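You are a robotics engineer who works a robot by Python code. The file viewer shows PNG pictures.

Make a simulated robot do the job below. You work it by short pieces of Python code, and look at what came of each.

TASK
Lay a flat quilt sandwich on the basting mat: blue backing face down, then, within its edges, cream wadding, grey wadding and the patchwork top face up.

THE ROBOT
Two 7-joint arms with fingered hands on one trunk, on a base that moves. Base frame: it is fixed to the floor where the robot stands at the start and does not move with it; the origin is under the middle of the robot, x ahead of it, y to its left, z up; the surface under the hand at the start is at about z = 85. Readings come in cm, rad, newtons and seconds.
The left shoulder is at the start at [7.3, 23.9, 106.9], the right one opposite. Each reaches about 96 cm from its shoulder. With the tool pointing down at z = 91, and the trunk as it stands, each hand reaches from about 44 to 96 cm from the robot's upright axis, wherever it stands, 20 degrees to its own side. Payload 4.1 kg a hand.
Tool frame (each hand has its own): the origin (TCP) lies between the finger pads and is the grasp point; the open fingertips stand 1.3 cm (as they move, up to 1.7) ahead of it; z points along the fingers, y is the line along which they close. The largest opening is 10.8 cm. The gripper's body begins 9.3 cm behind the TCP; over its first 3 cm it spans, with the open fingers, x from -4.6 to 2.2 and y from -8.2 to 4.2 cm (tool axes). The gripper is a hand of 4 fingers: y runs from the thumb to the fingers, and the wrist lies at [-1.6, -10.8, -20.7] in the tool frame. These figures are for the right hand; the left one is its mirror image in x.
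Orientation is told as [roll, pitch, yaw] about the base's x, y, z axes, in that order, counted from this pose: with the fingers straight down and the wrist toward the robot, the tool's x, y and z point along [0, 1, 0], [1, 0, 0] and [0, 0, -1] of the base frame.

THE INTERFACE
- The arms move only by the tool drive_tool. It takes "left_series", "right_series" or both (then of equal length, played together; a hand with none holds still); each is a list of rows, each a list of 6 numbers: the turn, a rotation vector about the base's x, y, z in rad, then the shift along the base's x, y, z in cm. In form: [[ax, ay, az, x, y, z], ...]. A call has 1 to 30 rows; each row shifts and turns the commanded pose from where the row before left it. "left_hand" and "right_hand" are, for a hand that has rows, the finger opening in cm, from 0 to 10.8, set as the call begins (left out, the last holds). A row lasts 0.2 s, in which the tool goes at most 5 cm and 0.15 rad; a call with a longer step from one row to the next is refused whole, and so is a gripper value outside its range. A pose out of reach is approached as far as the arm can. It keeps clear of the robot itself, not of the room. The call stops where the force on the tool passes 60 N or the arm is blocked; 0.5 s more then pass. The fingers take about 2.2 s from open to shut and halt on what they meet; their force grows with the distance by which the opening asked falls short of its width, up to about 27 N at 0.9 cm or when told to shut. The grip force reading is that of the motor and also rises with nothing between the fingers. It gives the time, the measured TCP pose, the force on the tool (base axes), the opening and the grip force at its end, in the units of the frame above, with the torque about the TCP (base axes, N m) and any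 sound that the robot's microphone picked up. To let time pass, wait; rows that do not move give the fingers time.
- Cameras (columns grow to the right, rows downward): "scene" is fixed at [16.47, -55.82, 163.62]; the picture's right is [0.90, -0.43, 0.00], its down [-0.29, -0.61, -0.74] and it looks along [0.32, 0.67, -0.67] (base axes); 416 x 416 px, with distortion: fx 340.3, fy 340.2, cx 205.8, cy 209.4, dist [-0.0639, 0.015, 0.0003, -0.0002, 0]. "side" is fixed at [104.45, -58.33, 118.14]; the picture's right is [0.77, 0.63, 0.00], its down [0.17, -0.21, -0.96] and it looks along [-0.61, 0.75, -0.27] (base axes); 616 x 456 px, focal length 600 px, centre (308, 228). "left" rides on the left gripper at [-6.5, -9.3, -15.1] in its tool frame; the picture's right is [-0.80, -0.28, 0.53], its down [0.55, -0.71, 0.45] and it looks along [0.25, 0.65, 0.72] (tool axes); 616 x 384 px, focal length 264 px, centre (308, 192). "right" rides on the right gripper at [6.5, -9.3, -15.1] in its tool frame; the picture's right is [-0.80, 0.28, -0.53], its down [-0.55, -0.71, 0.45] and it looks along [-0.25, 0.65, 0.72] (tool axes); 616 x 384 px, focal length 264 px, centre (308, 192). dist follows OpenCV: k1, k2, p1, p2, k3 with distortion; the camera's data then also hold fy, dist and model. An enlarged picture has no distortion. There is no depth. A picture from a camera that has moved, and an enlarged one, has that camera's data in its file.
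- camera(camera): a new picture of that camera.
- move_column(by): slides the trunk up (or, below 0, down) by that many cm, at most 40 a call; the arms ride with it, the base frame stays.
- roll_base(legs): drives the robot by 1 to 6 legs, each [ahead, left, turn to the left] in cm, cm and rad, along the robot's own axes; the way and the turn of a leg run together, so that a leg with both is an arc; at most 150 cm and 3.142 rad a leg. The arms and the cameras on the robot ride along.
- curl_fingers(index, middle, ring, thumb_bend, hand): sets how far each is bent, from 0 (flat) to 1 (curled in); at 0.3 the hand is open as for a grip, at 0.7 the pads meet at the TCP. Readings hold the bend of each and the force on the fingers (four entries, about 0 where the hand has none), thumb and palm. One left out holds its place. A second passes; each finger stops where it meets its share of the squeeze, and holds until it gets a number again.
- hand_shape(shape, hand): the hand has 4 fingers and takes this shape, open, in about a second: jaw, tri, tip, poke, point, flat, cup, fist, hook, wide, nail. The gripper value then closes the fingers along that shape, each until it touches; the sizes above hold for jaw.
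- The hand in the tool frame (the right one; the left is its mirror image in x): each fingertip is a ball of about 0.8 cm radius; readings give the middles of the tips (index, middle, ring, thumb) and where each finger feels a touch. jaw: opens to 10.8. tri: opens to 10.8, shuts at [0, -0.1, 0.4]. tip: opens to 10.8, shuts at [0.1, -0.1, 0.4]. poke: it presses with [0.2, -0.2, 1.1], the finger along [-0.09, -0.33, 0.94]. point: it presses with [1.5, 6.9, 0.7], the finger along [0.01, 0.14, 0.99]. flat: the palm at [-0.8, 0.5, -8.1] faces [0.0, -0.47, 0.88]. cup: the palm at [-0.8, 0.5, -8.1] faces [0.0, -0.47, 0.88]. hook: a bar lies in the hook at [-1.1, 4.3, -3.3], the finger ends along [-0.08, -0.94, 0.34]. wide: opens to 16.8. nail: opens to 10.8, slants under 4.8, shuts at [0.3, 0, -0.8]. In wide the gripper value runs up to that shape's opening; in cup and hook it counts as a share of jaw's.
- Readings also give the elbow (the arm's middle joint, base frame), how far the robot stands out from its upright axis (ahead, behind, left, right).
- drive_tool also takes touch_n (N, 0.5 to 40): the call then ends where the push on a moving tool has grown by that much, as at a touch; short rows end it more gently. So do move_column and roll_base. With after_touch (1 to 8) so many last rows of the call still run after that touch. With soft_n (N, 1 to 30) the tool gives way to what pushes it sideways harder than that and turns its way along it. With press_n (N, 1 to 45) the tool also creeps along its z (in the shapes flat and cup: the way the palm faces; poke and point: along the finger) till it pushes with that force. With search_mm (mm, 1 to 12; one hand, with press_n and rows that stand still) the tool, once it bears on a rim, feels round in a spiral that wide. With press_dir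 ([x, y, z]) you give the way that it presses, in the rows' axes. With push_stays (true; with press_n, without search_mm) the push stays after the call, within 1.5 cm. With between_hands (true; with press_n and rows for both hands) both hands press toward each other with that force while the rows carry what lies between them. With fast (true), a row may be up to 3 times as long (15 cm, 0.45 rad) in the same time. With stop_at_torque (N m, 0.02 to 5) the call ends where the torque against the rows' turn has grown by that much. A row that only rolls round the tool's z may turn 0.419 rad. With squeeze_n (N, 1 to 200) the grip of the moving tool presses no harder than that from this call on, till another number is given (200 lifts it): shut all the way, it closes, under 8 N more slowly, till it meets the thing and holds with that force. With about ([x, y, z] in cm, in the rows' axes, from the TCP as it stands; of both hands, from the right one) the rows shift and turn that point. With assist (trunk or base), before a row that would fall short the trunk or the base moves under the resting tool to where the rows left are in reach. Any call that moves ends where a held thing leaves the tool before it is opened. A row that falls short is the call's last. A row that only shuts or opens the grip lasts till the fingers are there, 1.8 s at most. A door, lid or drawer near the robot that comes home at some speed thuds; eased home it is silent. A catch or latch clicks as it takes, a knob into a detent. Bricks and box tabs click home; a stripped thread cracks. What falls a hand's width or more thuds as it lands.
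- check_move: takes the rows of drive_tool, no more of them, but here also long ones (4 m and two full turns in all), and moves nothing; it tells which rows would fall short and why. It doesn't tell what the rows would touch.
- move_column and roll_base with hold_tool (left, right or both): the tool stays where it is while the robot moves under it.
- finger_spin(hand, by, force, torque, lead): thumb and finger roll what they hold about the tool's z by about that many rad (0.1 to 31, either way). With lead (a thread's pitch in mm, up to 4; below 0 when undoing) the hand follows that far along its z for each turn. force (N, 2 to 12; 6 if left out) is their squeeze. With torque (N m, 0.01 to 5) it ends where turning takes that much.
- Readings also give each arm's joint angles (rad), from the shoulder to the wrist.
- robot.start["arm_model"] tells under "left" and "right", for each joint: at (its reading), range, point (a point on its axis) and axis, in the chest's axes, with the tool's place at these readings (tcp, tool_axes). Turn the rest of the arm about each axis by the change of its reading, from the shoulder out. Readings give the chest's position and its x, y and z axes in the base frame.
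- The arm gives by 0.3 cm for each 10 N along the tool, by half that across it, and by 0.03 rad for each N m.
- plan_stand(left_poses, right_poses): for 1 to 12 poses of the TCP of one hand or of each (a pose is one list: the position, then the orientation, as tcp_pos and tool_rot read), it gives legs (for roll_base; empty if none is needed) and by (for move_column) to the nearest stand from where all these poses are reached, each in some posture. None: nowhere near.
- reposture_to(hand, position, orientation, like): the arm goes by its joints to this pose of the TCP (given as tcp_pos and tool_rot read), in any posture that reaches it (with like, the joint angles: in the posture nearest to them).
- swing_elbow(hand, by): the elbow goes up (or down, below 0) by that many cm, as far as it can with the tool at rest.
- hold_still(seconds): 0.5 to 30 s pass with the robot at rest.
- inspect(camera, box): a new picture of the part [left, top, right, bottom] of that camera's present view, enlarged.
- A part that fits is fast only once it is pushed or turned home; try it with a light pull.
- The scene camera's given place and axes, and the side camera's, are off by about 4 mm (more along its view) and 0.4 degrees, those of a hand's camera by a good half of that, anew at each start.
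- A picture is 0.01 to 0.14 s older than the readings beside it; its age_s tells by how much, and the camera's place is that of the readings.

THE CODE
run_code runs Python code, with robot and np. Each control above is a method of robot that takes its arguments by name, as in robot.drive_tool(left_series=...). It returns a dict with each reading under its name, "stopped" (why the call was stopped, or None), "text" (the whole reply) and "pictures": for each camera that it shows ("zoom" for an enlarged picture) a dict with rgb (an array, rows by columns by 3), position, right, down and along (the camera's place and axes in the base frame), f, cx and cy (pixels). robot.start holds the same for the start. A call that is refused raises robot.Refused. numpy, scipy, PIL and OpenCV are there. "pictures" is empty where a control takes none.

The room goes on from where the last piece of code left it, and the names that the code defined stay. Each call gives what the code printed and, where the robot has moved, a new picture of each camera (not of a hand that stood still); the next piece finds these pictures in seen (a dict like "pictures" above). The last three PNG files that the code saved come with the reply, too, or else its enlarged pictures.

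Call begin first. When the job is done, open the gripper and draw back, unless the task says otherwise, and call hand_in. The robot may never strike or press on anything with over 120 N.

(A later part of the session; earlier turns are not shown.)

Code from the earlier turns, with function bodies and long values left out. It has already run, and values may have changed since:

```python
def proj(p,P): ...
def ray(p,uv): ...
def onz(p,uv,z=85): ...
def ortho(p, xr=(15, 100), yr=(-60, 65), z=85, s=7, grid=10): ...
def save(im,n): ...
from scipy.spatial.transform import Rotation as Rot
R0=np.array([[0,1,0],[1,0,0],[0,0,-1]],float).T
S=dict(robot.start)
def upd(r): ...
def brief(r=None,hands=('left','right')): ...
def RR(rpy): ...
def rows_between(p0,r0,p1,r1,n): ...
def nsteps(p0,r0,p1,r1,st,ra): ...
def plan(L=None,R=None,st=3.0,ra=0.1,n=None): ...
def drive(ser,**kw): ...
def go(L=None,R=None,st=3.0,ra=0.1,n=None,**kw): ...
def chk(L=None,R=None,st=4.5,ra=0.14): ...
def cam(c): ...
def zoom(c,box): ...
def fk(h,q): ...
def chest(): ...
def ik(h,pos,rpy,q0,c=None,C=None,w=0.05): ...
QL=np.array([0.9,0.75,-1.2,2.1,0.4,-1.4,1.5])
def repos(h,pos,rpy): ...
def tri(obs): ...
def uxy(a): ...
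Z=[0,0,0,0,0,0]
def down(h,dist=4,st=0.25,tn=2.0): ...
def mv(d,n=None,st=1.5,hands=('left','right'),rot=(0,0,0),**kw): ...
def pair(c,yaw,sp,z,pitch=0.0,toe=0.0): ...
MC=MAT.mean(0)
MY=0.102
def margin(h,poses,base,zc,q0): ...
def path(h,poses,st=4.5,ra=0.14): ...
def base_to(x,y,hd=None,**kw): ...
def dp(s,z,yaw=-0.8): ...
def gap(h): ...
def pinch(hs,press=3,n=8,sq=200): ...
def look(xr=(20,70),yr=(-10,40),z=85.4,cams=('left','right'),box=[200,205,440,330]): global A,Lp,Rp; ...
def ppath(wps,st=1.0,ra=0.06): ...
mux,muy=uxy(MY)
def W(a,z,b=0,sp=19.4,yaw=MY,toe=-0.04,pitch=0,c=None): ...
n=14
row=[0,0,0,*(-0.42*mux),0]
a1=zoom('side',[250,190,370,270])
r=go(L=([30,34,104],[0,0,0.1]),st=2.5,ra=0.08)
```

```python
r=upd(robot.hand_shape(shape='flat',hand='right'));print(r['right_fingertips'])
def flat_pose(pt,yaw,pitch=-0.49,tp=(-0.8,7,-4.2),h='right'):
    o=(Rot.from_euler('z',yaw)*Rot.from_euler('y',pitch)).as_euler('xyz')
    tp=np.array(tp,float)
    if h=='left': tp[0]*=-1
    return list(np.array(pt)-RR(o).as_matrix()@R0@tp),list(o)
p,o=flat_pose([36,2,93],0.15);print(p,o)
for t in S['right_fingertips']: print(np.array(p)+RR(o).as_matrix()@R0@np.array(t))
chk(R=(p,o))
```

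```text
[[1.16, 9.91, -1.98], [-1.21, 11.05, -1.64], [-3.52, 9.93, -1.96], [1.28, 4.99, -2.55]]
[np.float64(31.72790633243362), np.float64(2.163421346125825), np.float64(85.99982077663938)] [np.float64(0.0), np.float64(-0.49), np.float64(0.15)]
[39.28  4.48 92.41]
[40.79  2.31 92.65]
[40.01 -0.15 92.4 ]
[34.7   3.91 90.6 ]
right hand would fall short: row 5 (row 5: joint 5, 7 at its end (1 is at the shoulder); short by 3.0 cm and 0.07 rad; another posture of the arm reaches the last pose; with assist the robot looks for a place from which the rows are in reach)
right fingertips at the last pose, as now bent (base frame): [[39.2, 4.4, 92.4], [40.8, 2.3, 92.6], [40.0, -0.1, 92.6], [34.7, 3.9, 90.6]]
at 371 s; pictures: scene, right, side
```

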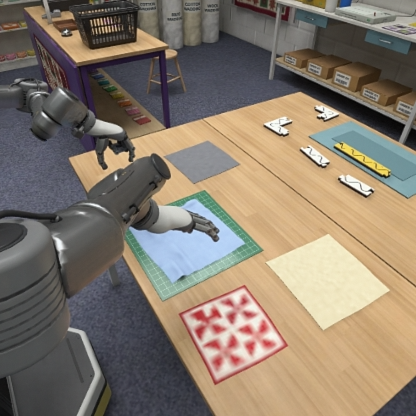

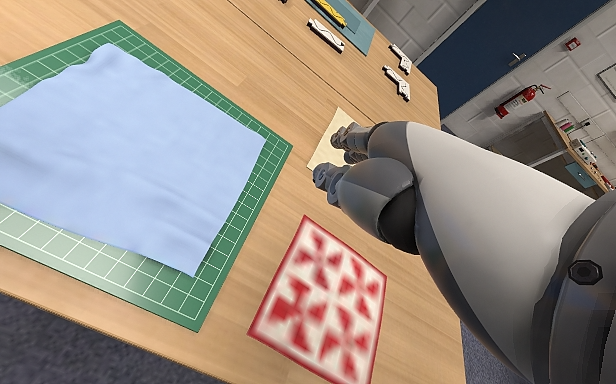

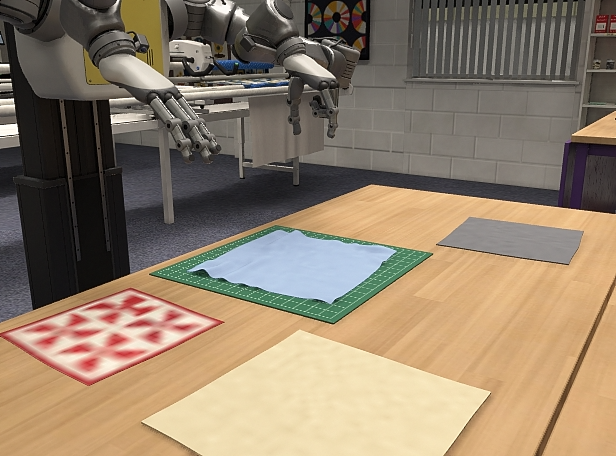

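```python
upd(robot.hand_shape(shape='tip',hand='right'))
r=mv([0,0,6],st=2)
base_to(-27,7)
QR=QL.copy()
repos('right',[36,-8,110],[0,0,0.1])
r=go(L=([30,32,106],[0,0,0.1]),st=2.5)
a0=zoom('side',[170,240,290,310])
r=go(R=([35,0.3,89.5],[0,0,0.1]),st=2,right_hand=0.6);brief(r,('right',))
down('right',4,tn=1.5)
r=upd(robot.drive_tool(right_series=[Z]*8,press_n=5));brief(r,('right',))
a1=zoom('side',[170,240,290,310])
r=mv([0,0,5],st=1,hands=('right',))
a2=zoom('side',[170,240,290,310])
```

```text
[-26.94, 6.53, 0.12] None
right [ 1.33  1.24 -1.37  2.27  0.89 -1.27  1.49] 0.0007586840411561288 [ 12.31 -42.26 133.13]
t 379.8 stopped: None
  right pos [35.91, -8.01, 109.95] rot [-0.001, 0.001, 0.097] F [0.4, 0.2, -0.4] w 10.03 g 0.1 ff [0.1, 0.0, 0.0, 0.0, 0.0, 0.0]
[1.311, 1.26, -1.332, 2.292, 0.894, -1.285, 1.482] [11.73, -42.29, 132.57]
t 385.7 stopped: None
  right pos [34.86, 0.11, 89.28] rot [0.001, 0.009, 0.099] F [-0.4, 0.2, -0.4] w 0.6 g 0.0 ff [0.0, 0.0, 0.1, 0.0, 0.0, 0.0]
t 388.8 stopped: stopped in row 13 (right hand): the force on the tool changed by as much as was asked; the commanded pose now lies on the row's line, as far along as the tool got
  right pos [34.96, 0.05, 86.75] rot [0.001, 0.009, 0.099] F [0.5, -0.3, 0.5] w 0.6 g 0.0 ff [0.2, 0.0, 0.1, 0.0, 0.0, 0.0]
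t 390.7 stopped: None
  right pos [35.04, 0.2, 86.49] rot [0.001, 0.007, 0.099] F [-0.9, -1.1, 3.7] w 0.8 g 0.1 ff [1.9, 0.0, 0.0, 0.1, 0.0, 0.1]
at 392 s; pictures: scene, right, left, side, 285_zoom.png, 289_zoom.png, 291_zoom.png
```

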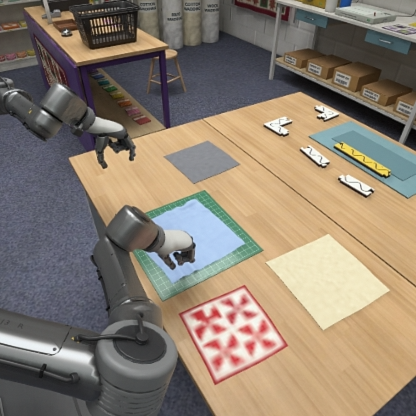

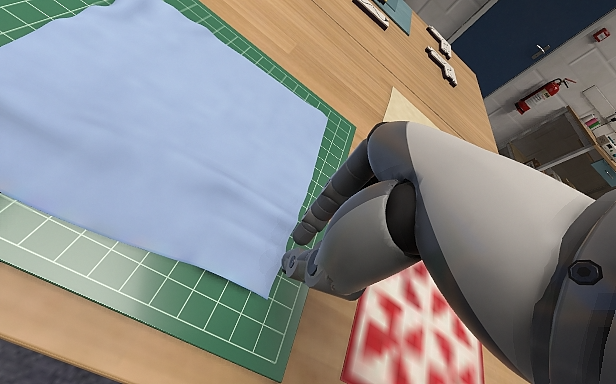

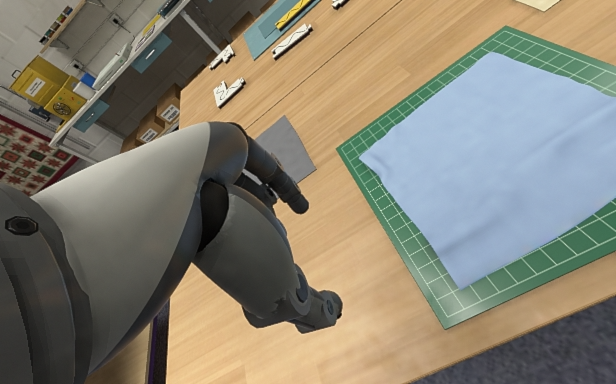

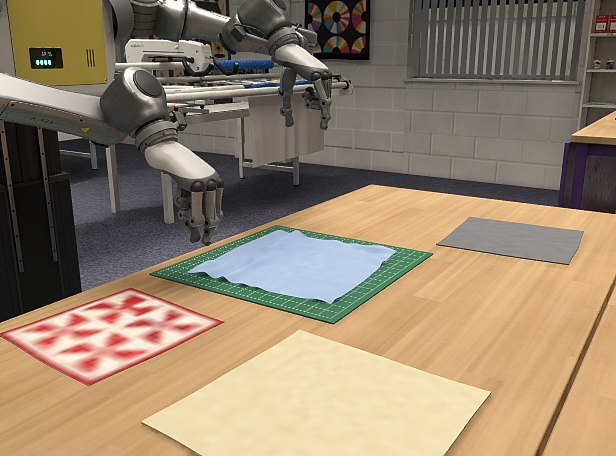

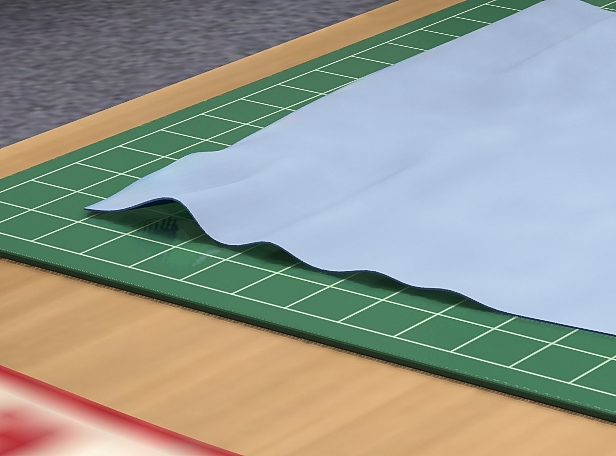

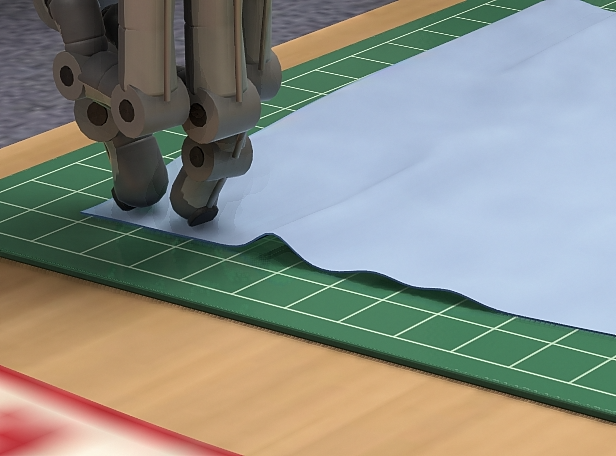

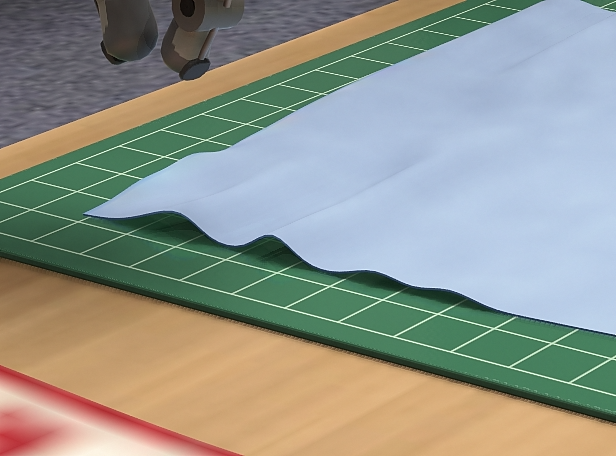

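```python
def touch(h,xy,yaw,zh=89.0,w=0.6,roll=0,tn=1.5,pitch=0):
    key='L' if h=='left' else 'R'
    go(**{key:([*xy,zh],[roll,pitch,yaw])},st=2,ra=0.1,**{h+'_hand':w})
    n=int((zh-85.5)/0.25)
    return upd(robot.drive_tool(**{h+'_series':[[0,0,0,0,0,-0.25]]*n},touch_n=tn))
def pin(h,xy,yaw,f=6,**kw):
    touch(h,xy,yaw,**kw)
    r=upd(robot.drive_tool(**{h+'_series':[Z]*5},press_n=f,push_stays=True));brief(r,(h,))
def up(h,d=4):
    z=S[h+'_tcp_pos'][2]+d
    for i in range(3):
        if z-S[h+'_tcp_pos'][2]<0.4: break
        mv([0,0,z-S[h+'_tcp_pos'][2]],st=1,hands=(h,))
def stroke(h,a,b,yaw,f=1.5,st=0.6,**kw):
    touch(h,a,yaw,**kw)
    d=np.array(b,float)-np.array(S[h+'_tcp_pos'][:2]);n=min(28,int(np.ceil(np.linalg.norm(d)/st)))
    r=upd(robot.drive_tool(**{h+'_series':[Z]*2+[[0,0,0,d[0]/n,d[1]/n,0]]*n},press_n=f,press_dir=[0,0,-1]));brief(r,(h,))
    up(h)
r=go(R=([36,-8,98],[0,0,0.3]),st=2)
chk(L=([54.5,4.5,89],[0,0,-1.4]))
r=go(L=([52,12,98],[0,0,-1.4]),st=2.5,left_hand=0.6);brief(r)
chk(L=([54.5,4.5,87],[0,0,-1.4]),R=([45,2.2,87],[0,0,0.4]))
```

```text
left hand would fall short: row 10, 11 (row 10: the arm is stretched; short by 1.9 cm and 0.07 rad; no clear posture reaches the last pose from here; it does with the base 10.0 cm ahead and 0.0 to the left and the trunk moved by -15.0; with assist the robot looks for a place from which the rows are in reach)
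left fingertips at the last pose, as now bent (base frame): [[55.2, 0.4, 88.6], [55.4, 5.0, 94.1], [57.0, 5.7, 95.0], [54.2, 8.6, 88.7]]
t 398.1 stopped: None
  left pos [51.8, 12.39, 97.92] rot [0.001, 0.0, -1.366] F [0.3, -0.1, 0.7] w 0.81 g 0.1 ff [0.0, 0.0, 0.1, 0.0, 0.1, 0.1]
  right pos [35.94, -7.87, 98.07] rot [-0.001, -0.002, 0.304] F [0.4, 0.5, 0.1] w 0.69 g 0.1 ff [0.1, 0.1, 0.0, 0.1, 0.1, 0.1]
left hand would fall short: row 1, 2, 3, 4 (row 1: the arm is stretched; short by 3.3 cm and 0.017 rad; no clear posture reaches the last pose from here; it does with the base 10.0 cm ahead and 0.0 to the left and the trunk moved by -15.0; with assist the robot looks for a place from which the rows are in reach)
left fingertips at the last pose, as now bent (base frame): [[54.2, 3.6, 86.8], [54.9, 5.1, 92.3], [56.6, 5.8, 93.2], [53.8, 5.7, 86.9]]
right fingertips at the last pose, as now bent (base frame): [[46.1, 2.6, 86.5], [45.2, 1.0, 92.0], [45.5, -0.7, 92.8], [44.1, 1.8, 86.6]]
at 398 s; pictures: scene, right, left, side
```

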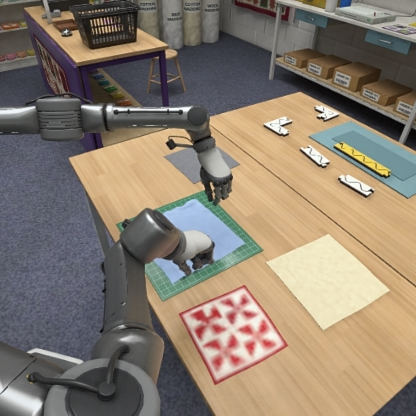

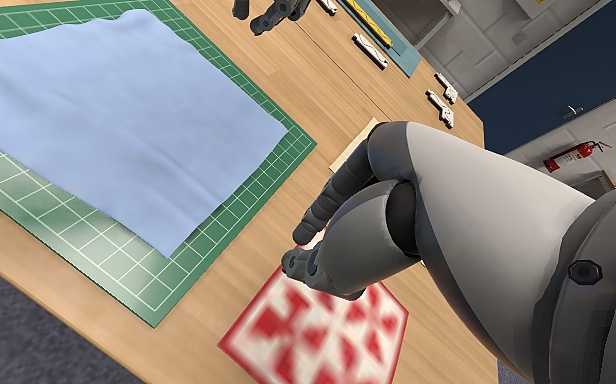

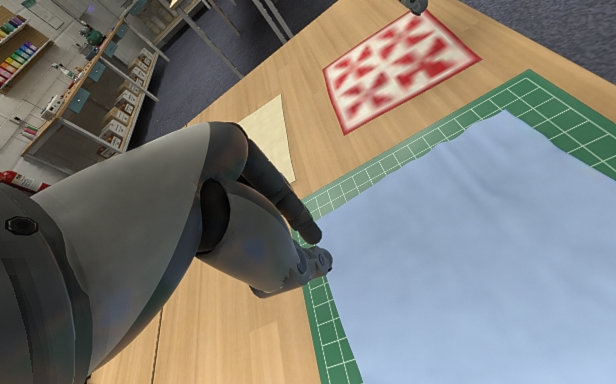

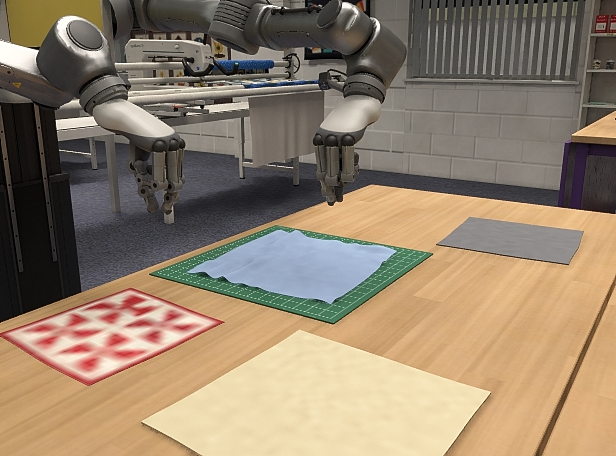

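```python
r=go(L=([44,14,104],[0,0,-1.2]),R=([30,-8,104],[0,0,0.4]),st=2.5)
base_to(-19.5,5)
r=upd(robot.move_column(by=-6));brief(r)
c=chk(L=([54.5,4.5,87],[0,0,-1.3]),R=([45,2.2,87],[0,0,0.4]))
c=chk(R=([30,-0.5,87],[0,0,0.4]))
```

```text
[-19.52, 5.32, 0.116] None
t 403.5 stopped: None
  left pos [50.93, 12.53, 98.37] rot [-0.002, -0.002, -1.202] F [-0.4, -0.3, 0.1] w 0.82 g 0.1 ff [0.0, 0.0, 0.0, 0.0, 0.1, 0.0]
  right pos [37.38, -9.57, 98.03] rot [0.002, -0.007, 0.393] F [0.6, 0.0, -0.2] w 0.69 g 0.1 ff [0.0, 0.0, 0.0, 0.0, 0.0, 0.0]
every row is in reach
left fingertips at the last pose, as now bent (base frame): [[54.7, 3.5, 86.6], [55.3, 5.1, 92.1], [56.9, 6.0, 93.0], [54.1, 5.6, 86.7]]
right fingertips at the last pose, as now bent (base frame): [[46.2, 2.6, 86.5], [45.2, 1.1, 92.0], [45.5, -0.7, 92.9], [44.2, 1.8, 86.6]]
every row is in reach
right fingertips at the last pose, as now bent (base frame): [[31.2, 0.0, 86.5], [30.2, -1.6, 92.0], [30.5, -3.3, 92.9], [29.2, -0.9, 86.6]]
at 404 s; pictures: scene, right, left, side
```

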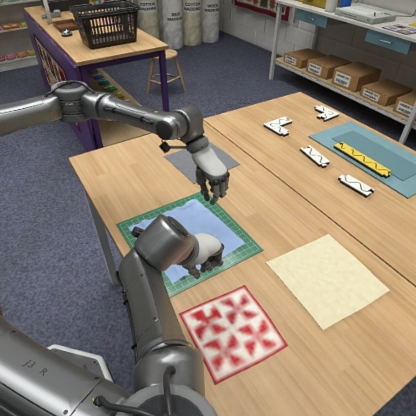

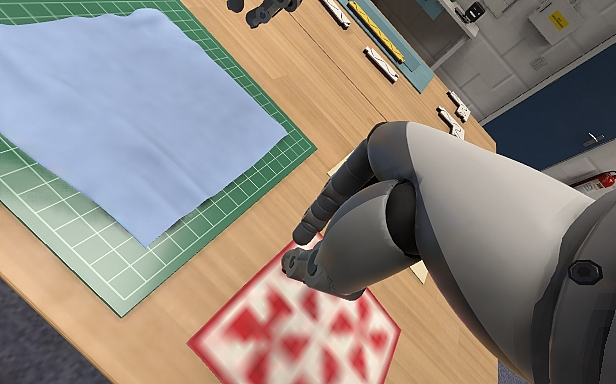

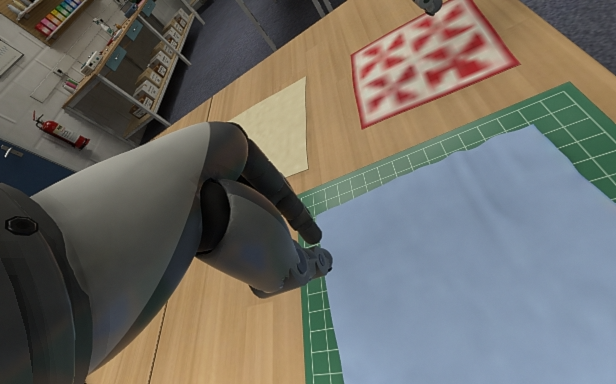

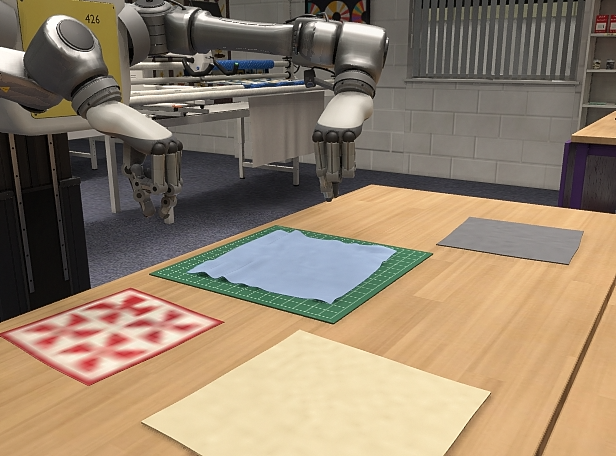

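```python
a0=zoom('side',[170,240,350,320])
pin('left',[55.5,4.5],-1.3)
stroke('right',[45.5,2.2],[30.5,0.0],0.35,f=1.5)
up('left',6)
r=go(R=([33,-8,100],[0,0,0.3]),st=2.5)
a1=zoom('side',[170,240,350,320])
```

```text
t 409.1 stopped: stopped in row 2 (left hand): the held thing left the tool; the commanded pose is now the measured one
  left pos [55.67, 4.51, 86.69] rot [0.001, -0.004, -1.299] F [-0.1, -0.9, 1.4] w 0.72 g 0.1 ff [0.0, 0.0, 0.0, 0.0, 0.1, 0.0]
t 420.3 stopped: None
  right pos [30.59, -0.15, 86.6] rot [0.003, 0.002, 0.351] F [0.5, 0.2, 1.5] w 0.54 g 0.0 ff [0.1, 0.1, 0.0, 0.0, 0.0, 0.1]
at 426 s; pictures: scene, right, left, side, 304_zoom.png, 314_zoom.png
```

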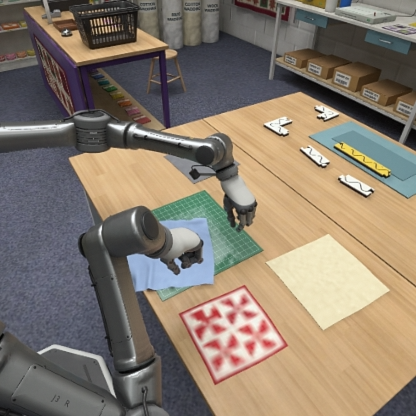

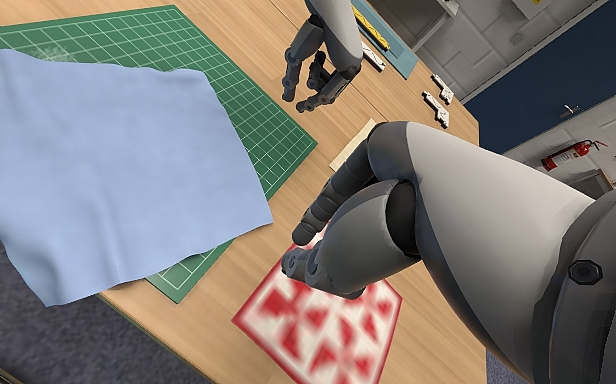

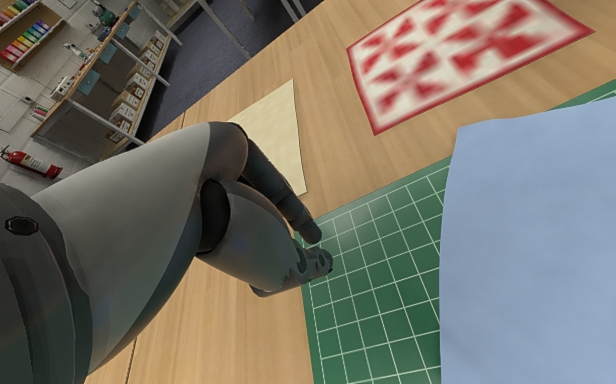

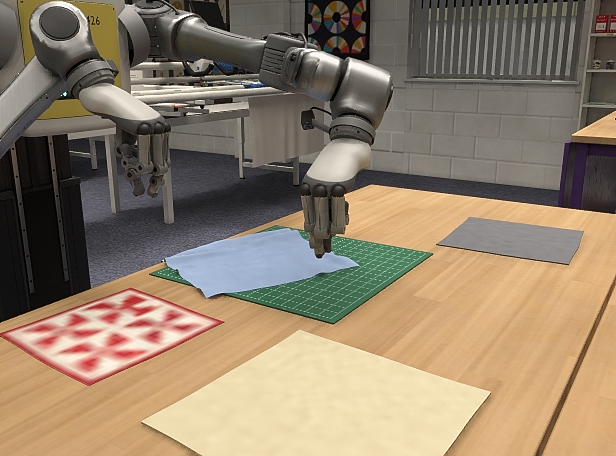

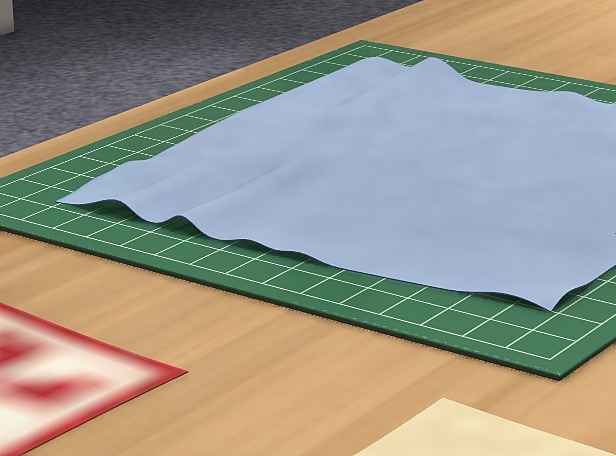

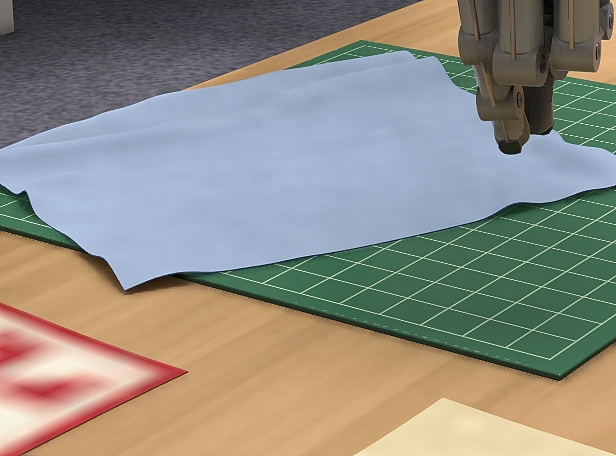

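```python
r=go(L=([38,28,104],[0,0,-0.2]),st=2.5,ra=0.12)
look(xr=(10,65),yr=(-12,38))
```

```text
at 429 s; pictures: scene, left, side, o.png, a.png
```

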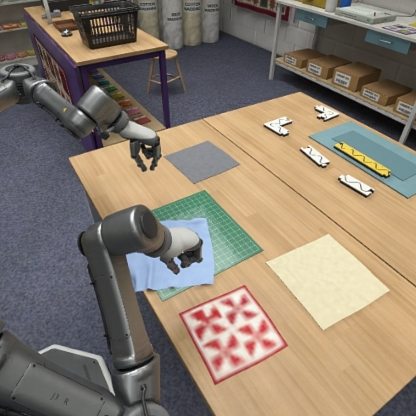

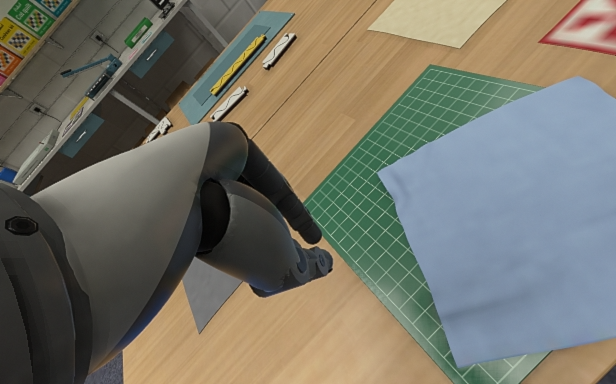

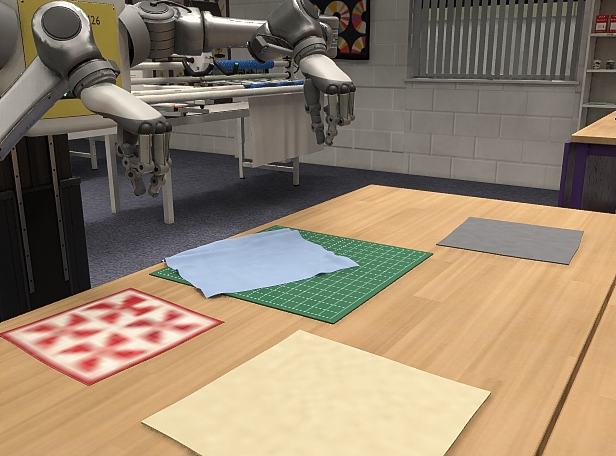

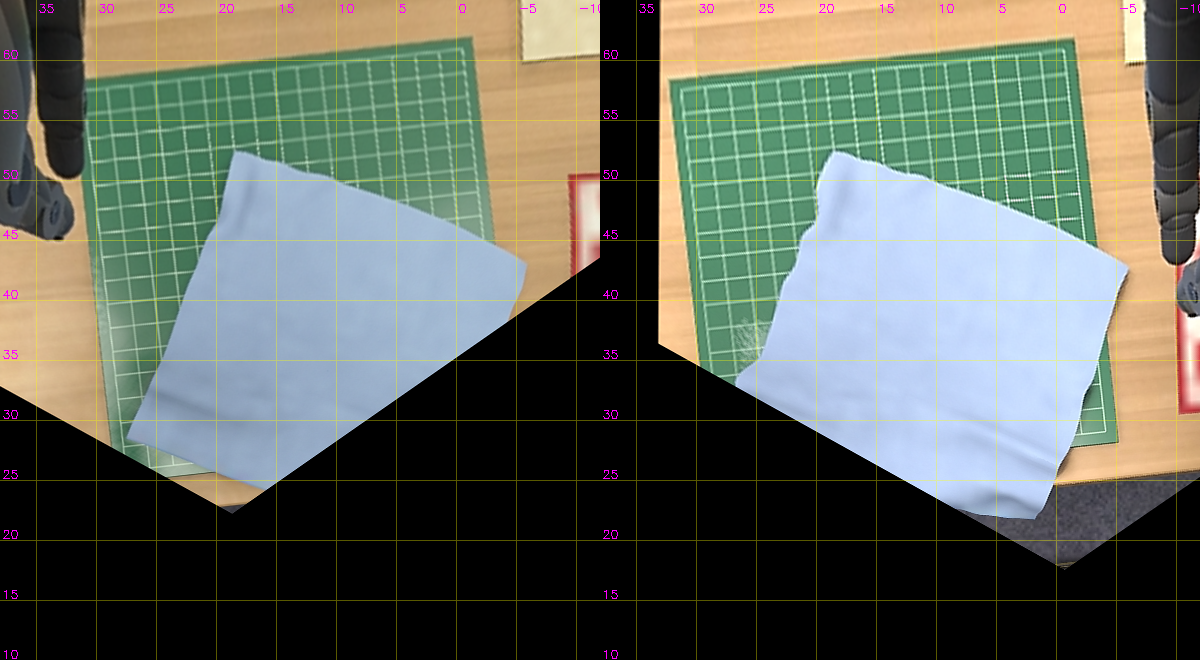

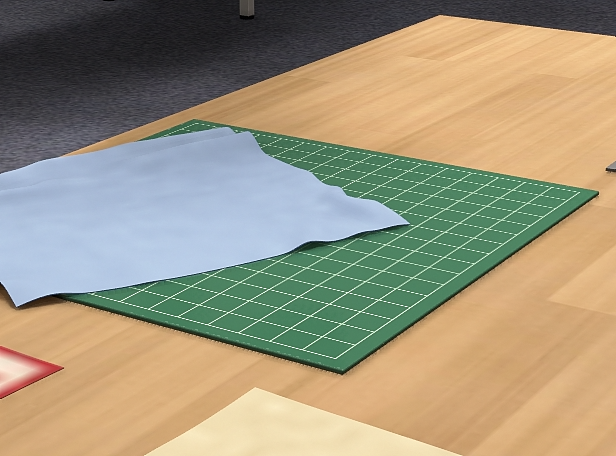

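```python
def press_ok(h,f,stay=False):
    for i in range(4):
        r=upd(robot.drive_tool(**{h+'_series':[Z]*5},press_n=f,**({'push_stays':True} if stay else {})))
        if not r['stopped'] and r[h+'_contact_force'][2]>0.55*f: 
            brief(r,(h,));return r
    brief(r,(h,));raise RuntimeError('no press')
def pin(h,xy,yaw,f=6,w=1.5,**kw):
    touch(h,xy,yaw,w=w,**kw);return press_ok(h,f,True)
def rigid_drag(c0,y0,c1,y1,pts,f=2,n=24):
    c0=np.array(c0,float);c1=np.array(c1,float);ser={}
    for h in pts:
        p=np.array(S[h+'_tcp_pos'][:2]);ux,uy=uxy(y0);a,b=(p-c0)@ux,(p-c0)@uy;rows=[Z]*2
        for i in range(1,n+1):
            ux,uy=uxy(y0+(y1-y0)*i/n);q=c0+(c1-c0)*i/n+a*ux+b*uy
            rows.append([0,0,float((y1-y0)/n),*map(float,q-p),0]);p=q
        ser[h+'_series']=rows
    r=upd(robot.drive_tool(**ser,press_n=f));brief(r);return r
r=go(L=([48.3,16.0,91],[0,0,-0.4]),R=([41.3,-1.5,91],[0,0,-0.3]),st=2,left_hand=2,right_hand=2);brief(r)
down('right',5.5,tn=1.5);down('left',5.5,tn=1.5)
rigid_drag([35.5,10.7],-0.365,MC,MY,('left','right'))
up('left');up('right')
r=go(L=([36,32,104],[0,0,0.0]),R=([38,-5,104],[0,0,0.2]),st=2.5,ra=0.08)
look(box=[140,210,440,330])
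```

```text
t 432.7 stopped: None
  left pos [48.53, 15.87, 90.81] rot [0.002, 0.0, -0.398] F [-0.3, -0.3, 0.2] w 1.92 g 0.1 ff [0.0, 0.0, 0.0, 0.0, 0.1, 0.0]
  right pos [41.33, -1.8, 91.19] rot [0.0, 0.001, -0.299] F [-0.1, -0.2, -0.5] w 1.82 g 0.0 ff [0.1, 0.0, 0.1, 0.0, 0.1, 0.1]
t 437.1 stopped: stopped in row 20 (right hand): the force on the tool changed by as much as was asked; the commanded pose now lies on the row's line, as far along as the tool got
  right pos [41.39, -1.61, 86.73] rot [0.0, 0.003, -0.299] F [-0.5, -0.3, 0.9] w 1.92 g 0.1 ff [0.0, 0.0, 0.0, 0.0, 0.0, 0.0]
t 441.4 stopped: stopped in row 19 (left hand): the force on the tool changed by as much as was asked; the commanded pose now lies on the row's line, as far along as the tool got
  left pos [48.49, 15.84, 86.73] rot [0.002, 0.0, -0.398] F [0.5, 0.0, 1.2] w 1.93 g 0.1 ff [0.0, 0.0, 0.0, 0.1, 0.0, 0.0]
t 447.1 stopped: None
  left pos [52.45, 24.05, 86.71] rot [0.0, 0.003, 0.062] F [-0.3, -0.6, 2.6] w 1.97 g 0.0 ff [0.0, 0.0, 0.1, 0.0, 0.0, 0.1]
  right pos [53.82, 5.0, 86.62] rot [0.006, 0.003, 0.166] F [-0.4, 0.1, 2.4] w 2.1 g 0.1 ff [0.2, 0.0, 0.0, 0.0, 0.0, 0.0]
at 452 s; pictures: scene, right, left, side, o.png, a.png
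```

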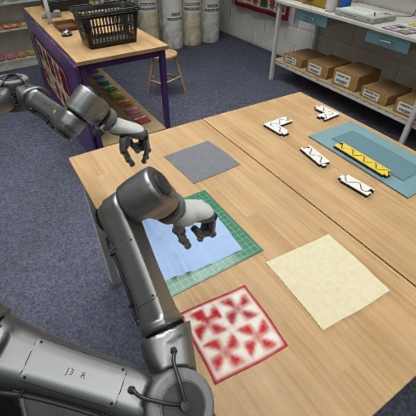

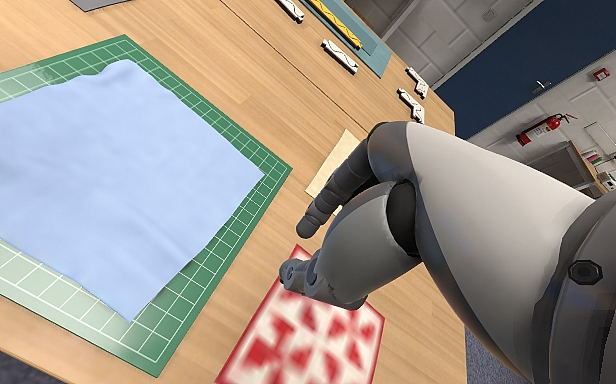

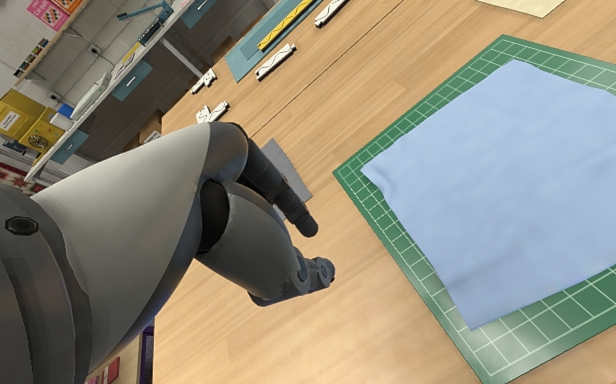

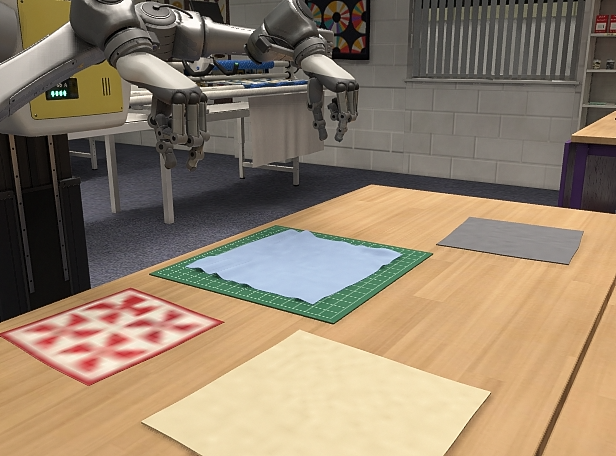

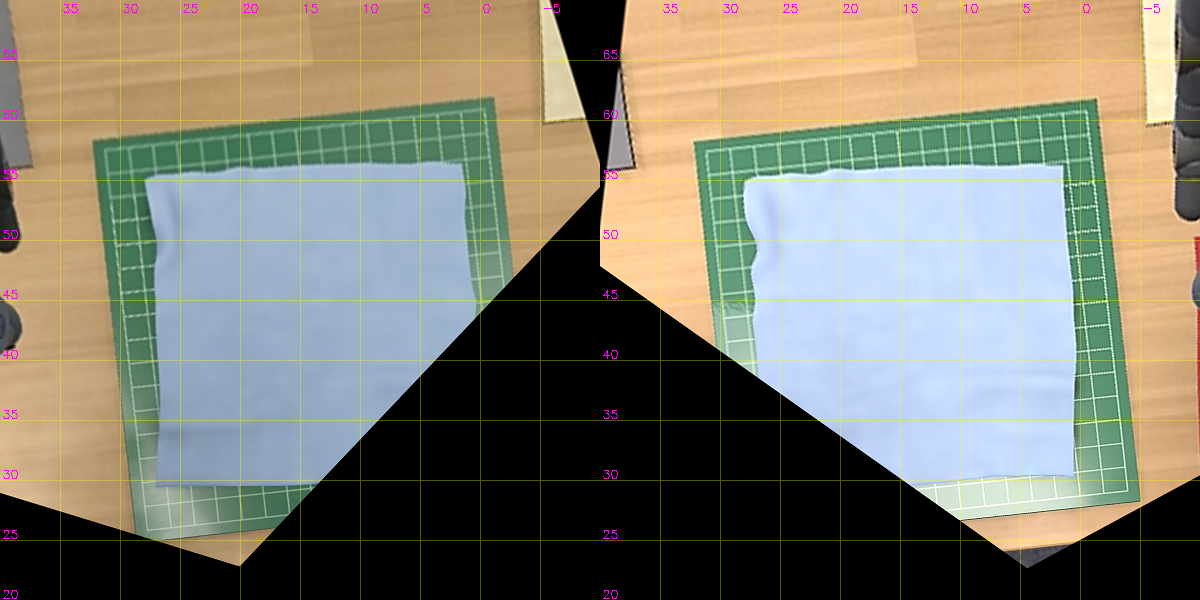

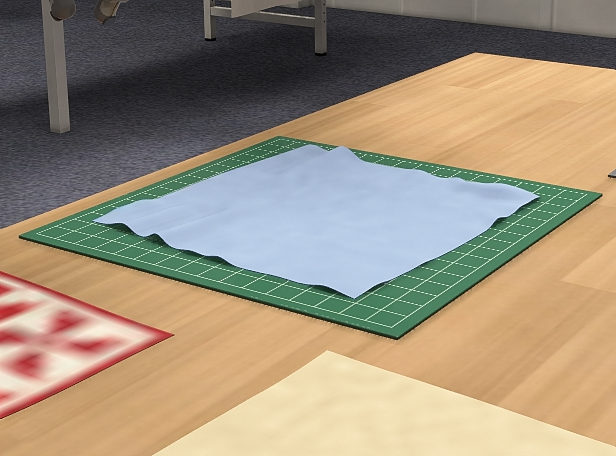

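```python
def stroke(h,a,b,yaw,f=1.5,st=0.6,w=1.3,**kw):
    touch(h,a,yaw,w=w,**kw)
    o='left' if h=='right' else 'right'
    assert S[o+'_contact_force'][2]>2.5,('pin lost',S[o+'_contact_force'])
    d=np.array(b,float)-np.array(S[h+'_tcp_pos'][:2]);n=min(28,int(np.ceil(np.linalg.norm(d)/st)))
    r=upd(robot.drive_tool(**{h+'_series':[Z]*2+[[0,0,0,d[0]/n,d[1]/n,0]]*n},press_n=f,press_dir=[0,0,-1]));brief(r)
    up(h)
r=go(R=([36,-8,98],[0,0,0.3]),L=([52,12,96],[0,0,-1.3]),st=2.5,ra=0.12)
a0=zoom('side',[170,240,350,320])
pin('left',[54.3,3.7],-1.3,f=7)
stroke('right',[43.5,1.9],[28.5,2.0],0.2,f=1.5)
r=go(R=([33,-8,98],[0,0,0.3]),st=2.5)
a1=zoom('side',[170,240,350,320])
```

```text
t 460.6 stopped: None
  left pos [54.19, 3.63, 86.64] rot [-0.006, -0.002, -1.303] F [-2.1, 0.9, 6.1] w 1.53 g 0.0 ff [0.1, 0.1, 0.1, 0.1, 0.3, 0.0]
t 472.1 stopped: None
  left pos [54.07, 3.62, 86.59] rot [-0.007, -0.004, -1.302] F [-0.8, 0.3, 6.7] w 1.19 g 0.7 ff [0.1, 0.0, 0.0, 0.0, 0.1, 0.0]
  right pos [28.29, 2.14, 86.62] rot [-0.004, 0.0, 0.205] F [-0.7, 0.4, -0.2] w 1.38 g 0.0 ff [0.0, 0.1, 0.1, 0.0, 0.0, 0.1]
at 475 s; pictures: scene, right, left, side, 333_zoom.png, 342_zoom.png
```

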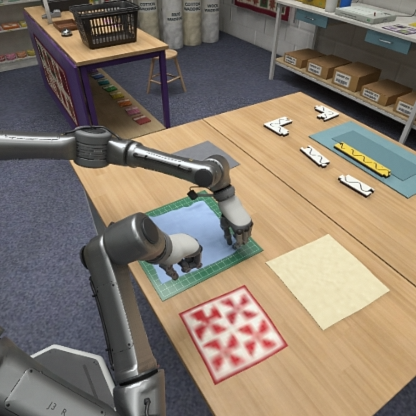

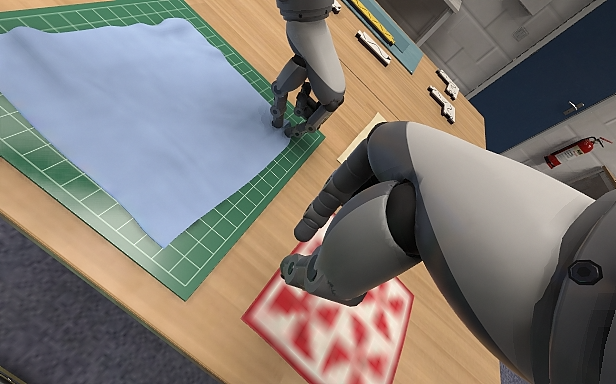

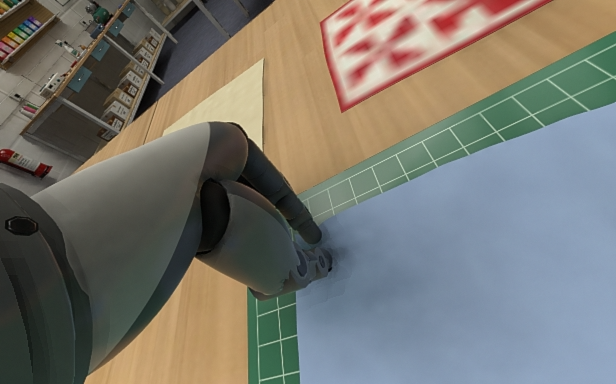

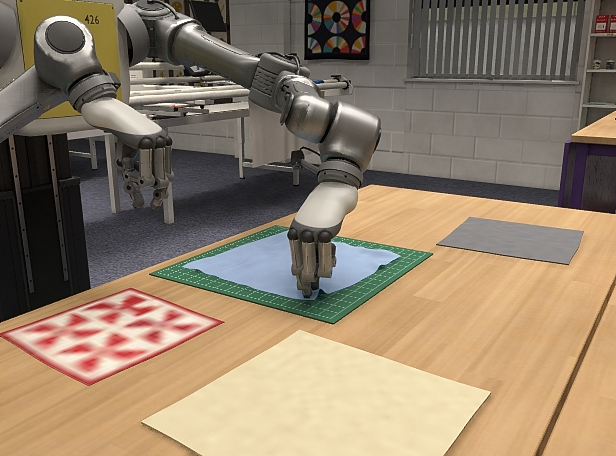

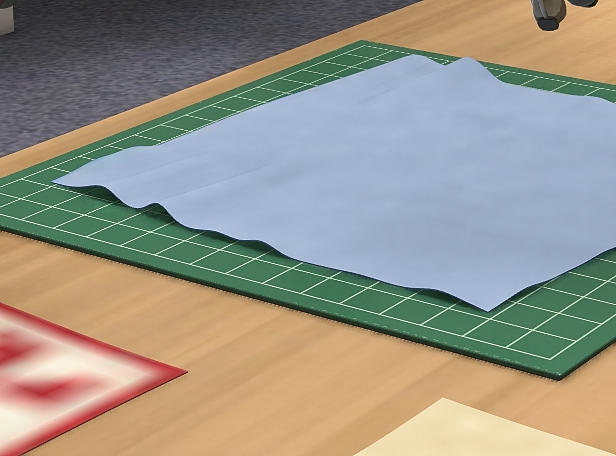

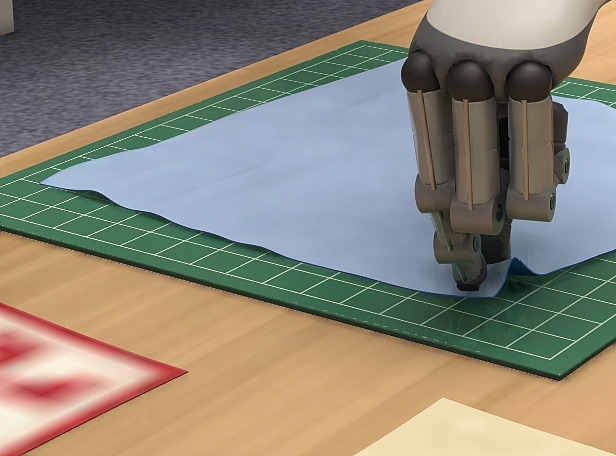

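```python
up('left',8)
r=go(L=([36,36,100],[0,0,-0.1]),st=2.5,ra=0.12)
base_to(-19.5,11)
r=go(R=([50,16,97],[0,0,1.45]),st=2.5,ra=0.12);brief(r)
c=chk(R=([52.5,25,87],[0,0,1.45]),L=([42,25.6,87],[0,0,-0.1]))
look(box=[140,210,440,330])
```

```text
[-19.52, 11.05, 0.118] None
t 487.0 stopped: None
  left pos [35.83, 41.66, 99.93] rot [0.004, 0.001, -0.095] F [0.2, 0.4, -0.1] w 1.32 g 0.0 ff [0.0, 0.0, 0.0, 0.0, 0.0, 0.0]
  right pos [50.01, 15.94, 96.96] rot [0.002, -0.001, 1.451] F [0.4, 0.3, 0.8] w 1.48 g 0.0 ff [0.0, 0.0, 0.0, 0.0, 0.1, 0.0]
every row is in reach
left fingertips at the last pose, as now bent (base frame): [[43.6, 25.3, 86.4], [41.8, 26.5, 92.0], [41.7, 28.3, 92.9], [40.5, 25.7, 86.6]]
right fingertips at the last pose, as now bent (base frame): [[52.5, 26.4, 86.7], [53.3, 24.5, 92.2], [55.0, 23.9, 93.1], [52.3, 23.5, 86.7]]
at 487 s; pictures: scene, right, left, side, o.png, a.png
```

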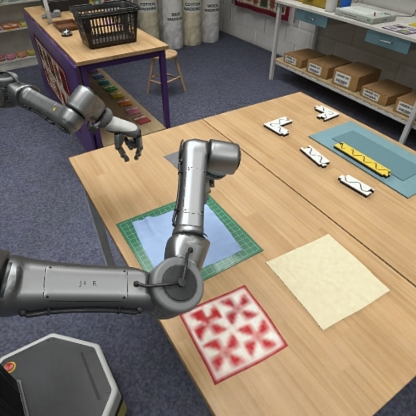

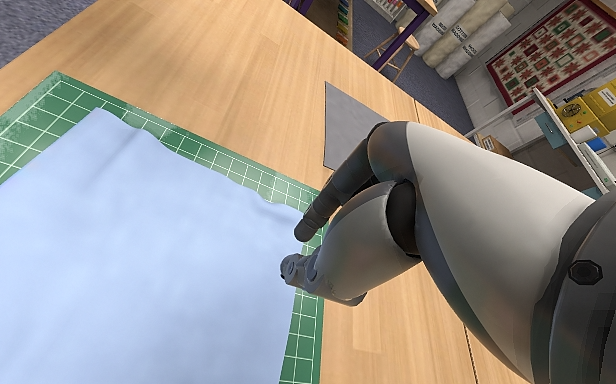

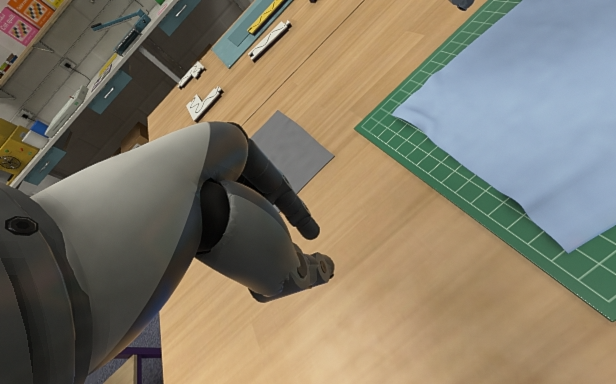

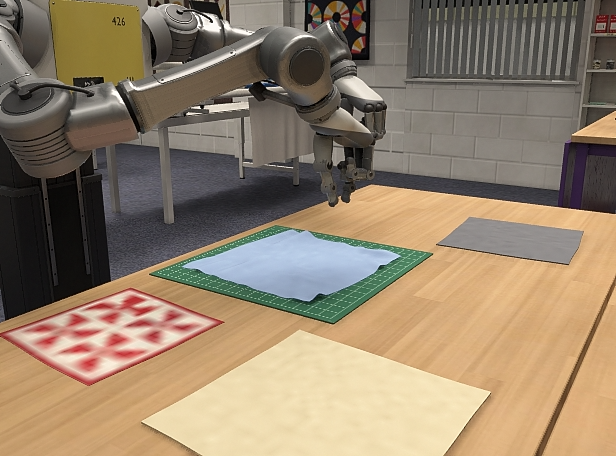

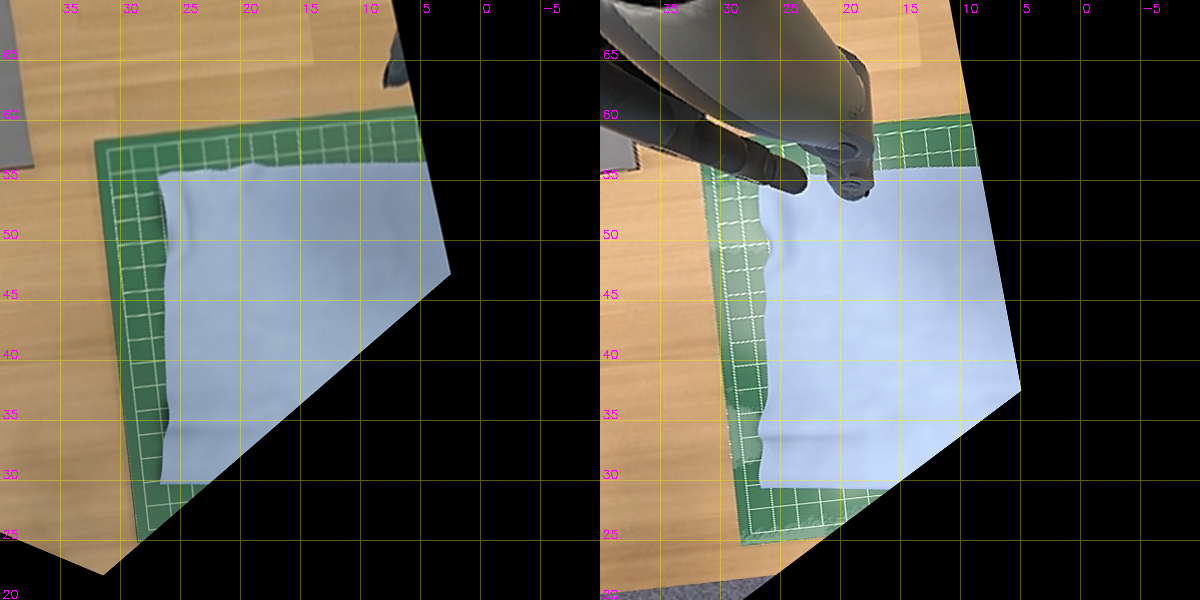

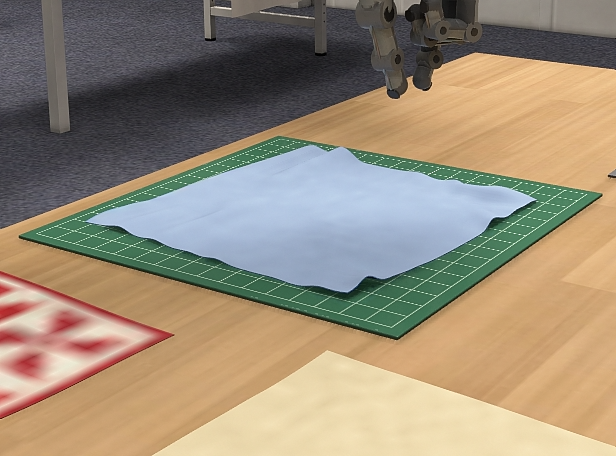

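```python
pin('right',[54.0,23.9],1.45,f=6,w=1.5)
stroke('left',[43,25.0],[27.5,25.2],-0.1,f=1.5)
up('right',6)
r=go(L=([36,33,102],[0,0,0.0]),R=([42,-3,102],[0,0,0.2]),st=2.5,ra=0.12)
look(box=[140,210,440,330])
```

```text
t 494.2 stopped: None
  right pos [53.91, 23.94, 86.47] rot [0.002, 0.0, 1.45] F [-0.6, -0.4, 5.2] w 1.44 g 1.1 ff [2.0, 0.1, 0.0, 0.0, 0.0, 0.0]
t 506.1 stopped: None
  left pos [27.49, 25.47, 86.54] rot [0.0, -0.002, -0.102] F [0.2, -0.2, 1.8] w 1.5 g 0.1 ff [0.0, 0.0, 0.1, 0.0, 0.0, 0.0]
  right pos [53.89, 23.89, 86.51] rot [0.002, 0.001, 1.451] F [-0.3, -1.6, 5.1] w 1.45 g 0.6 ff [2.8, 0.0, 0.0, 0.0, 0.1, 0.0]
at 512 s; pictures: scene, right, left, side, o.png, a.png
```

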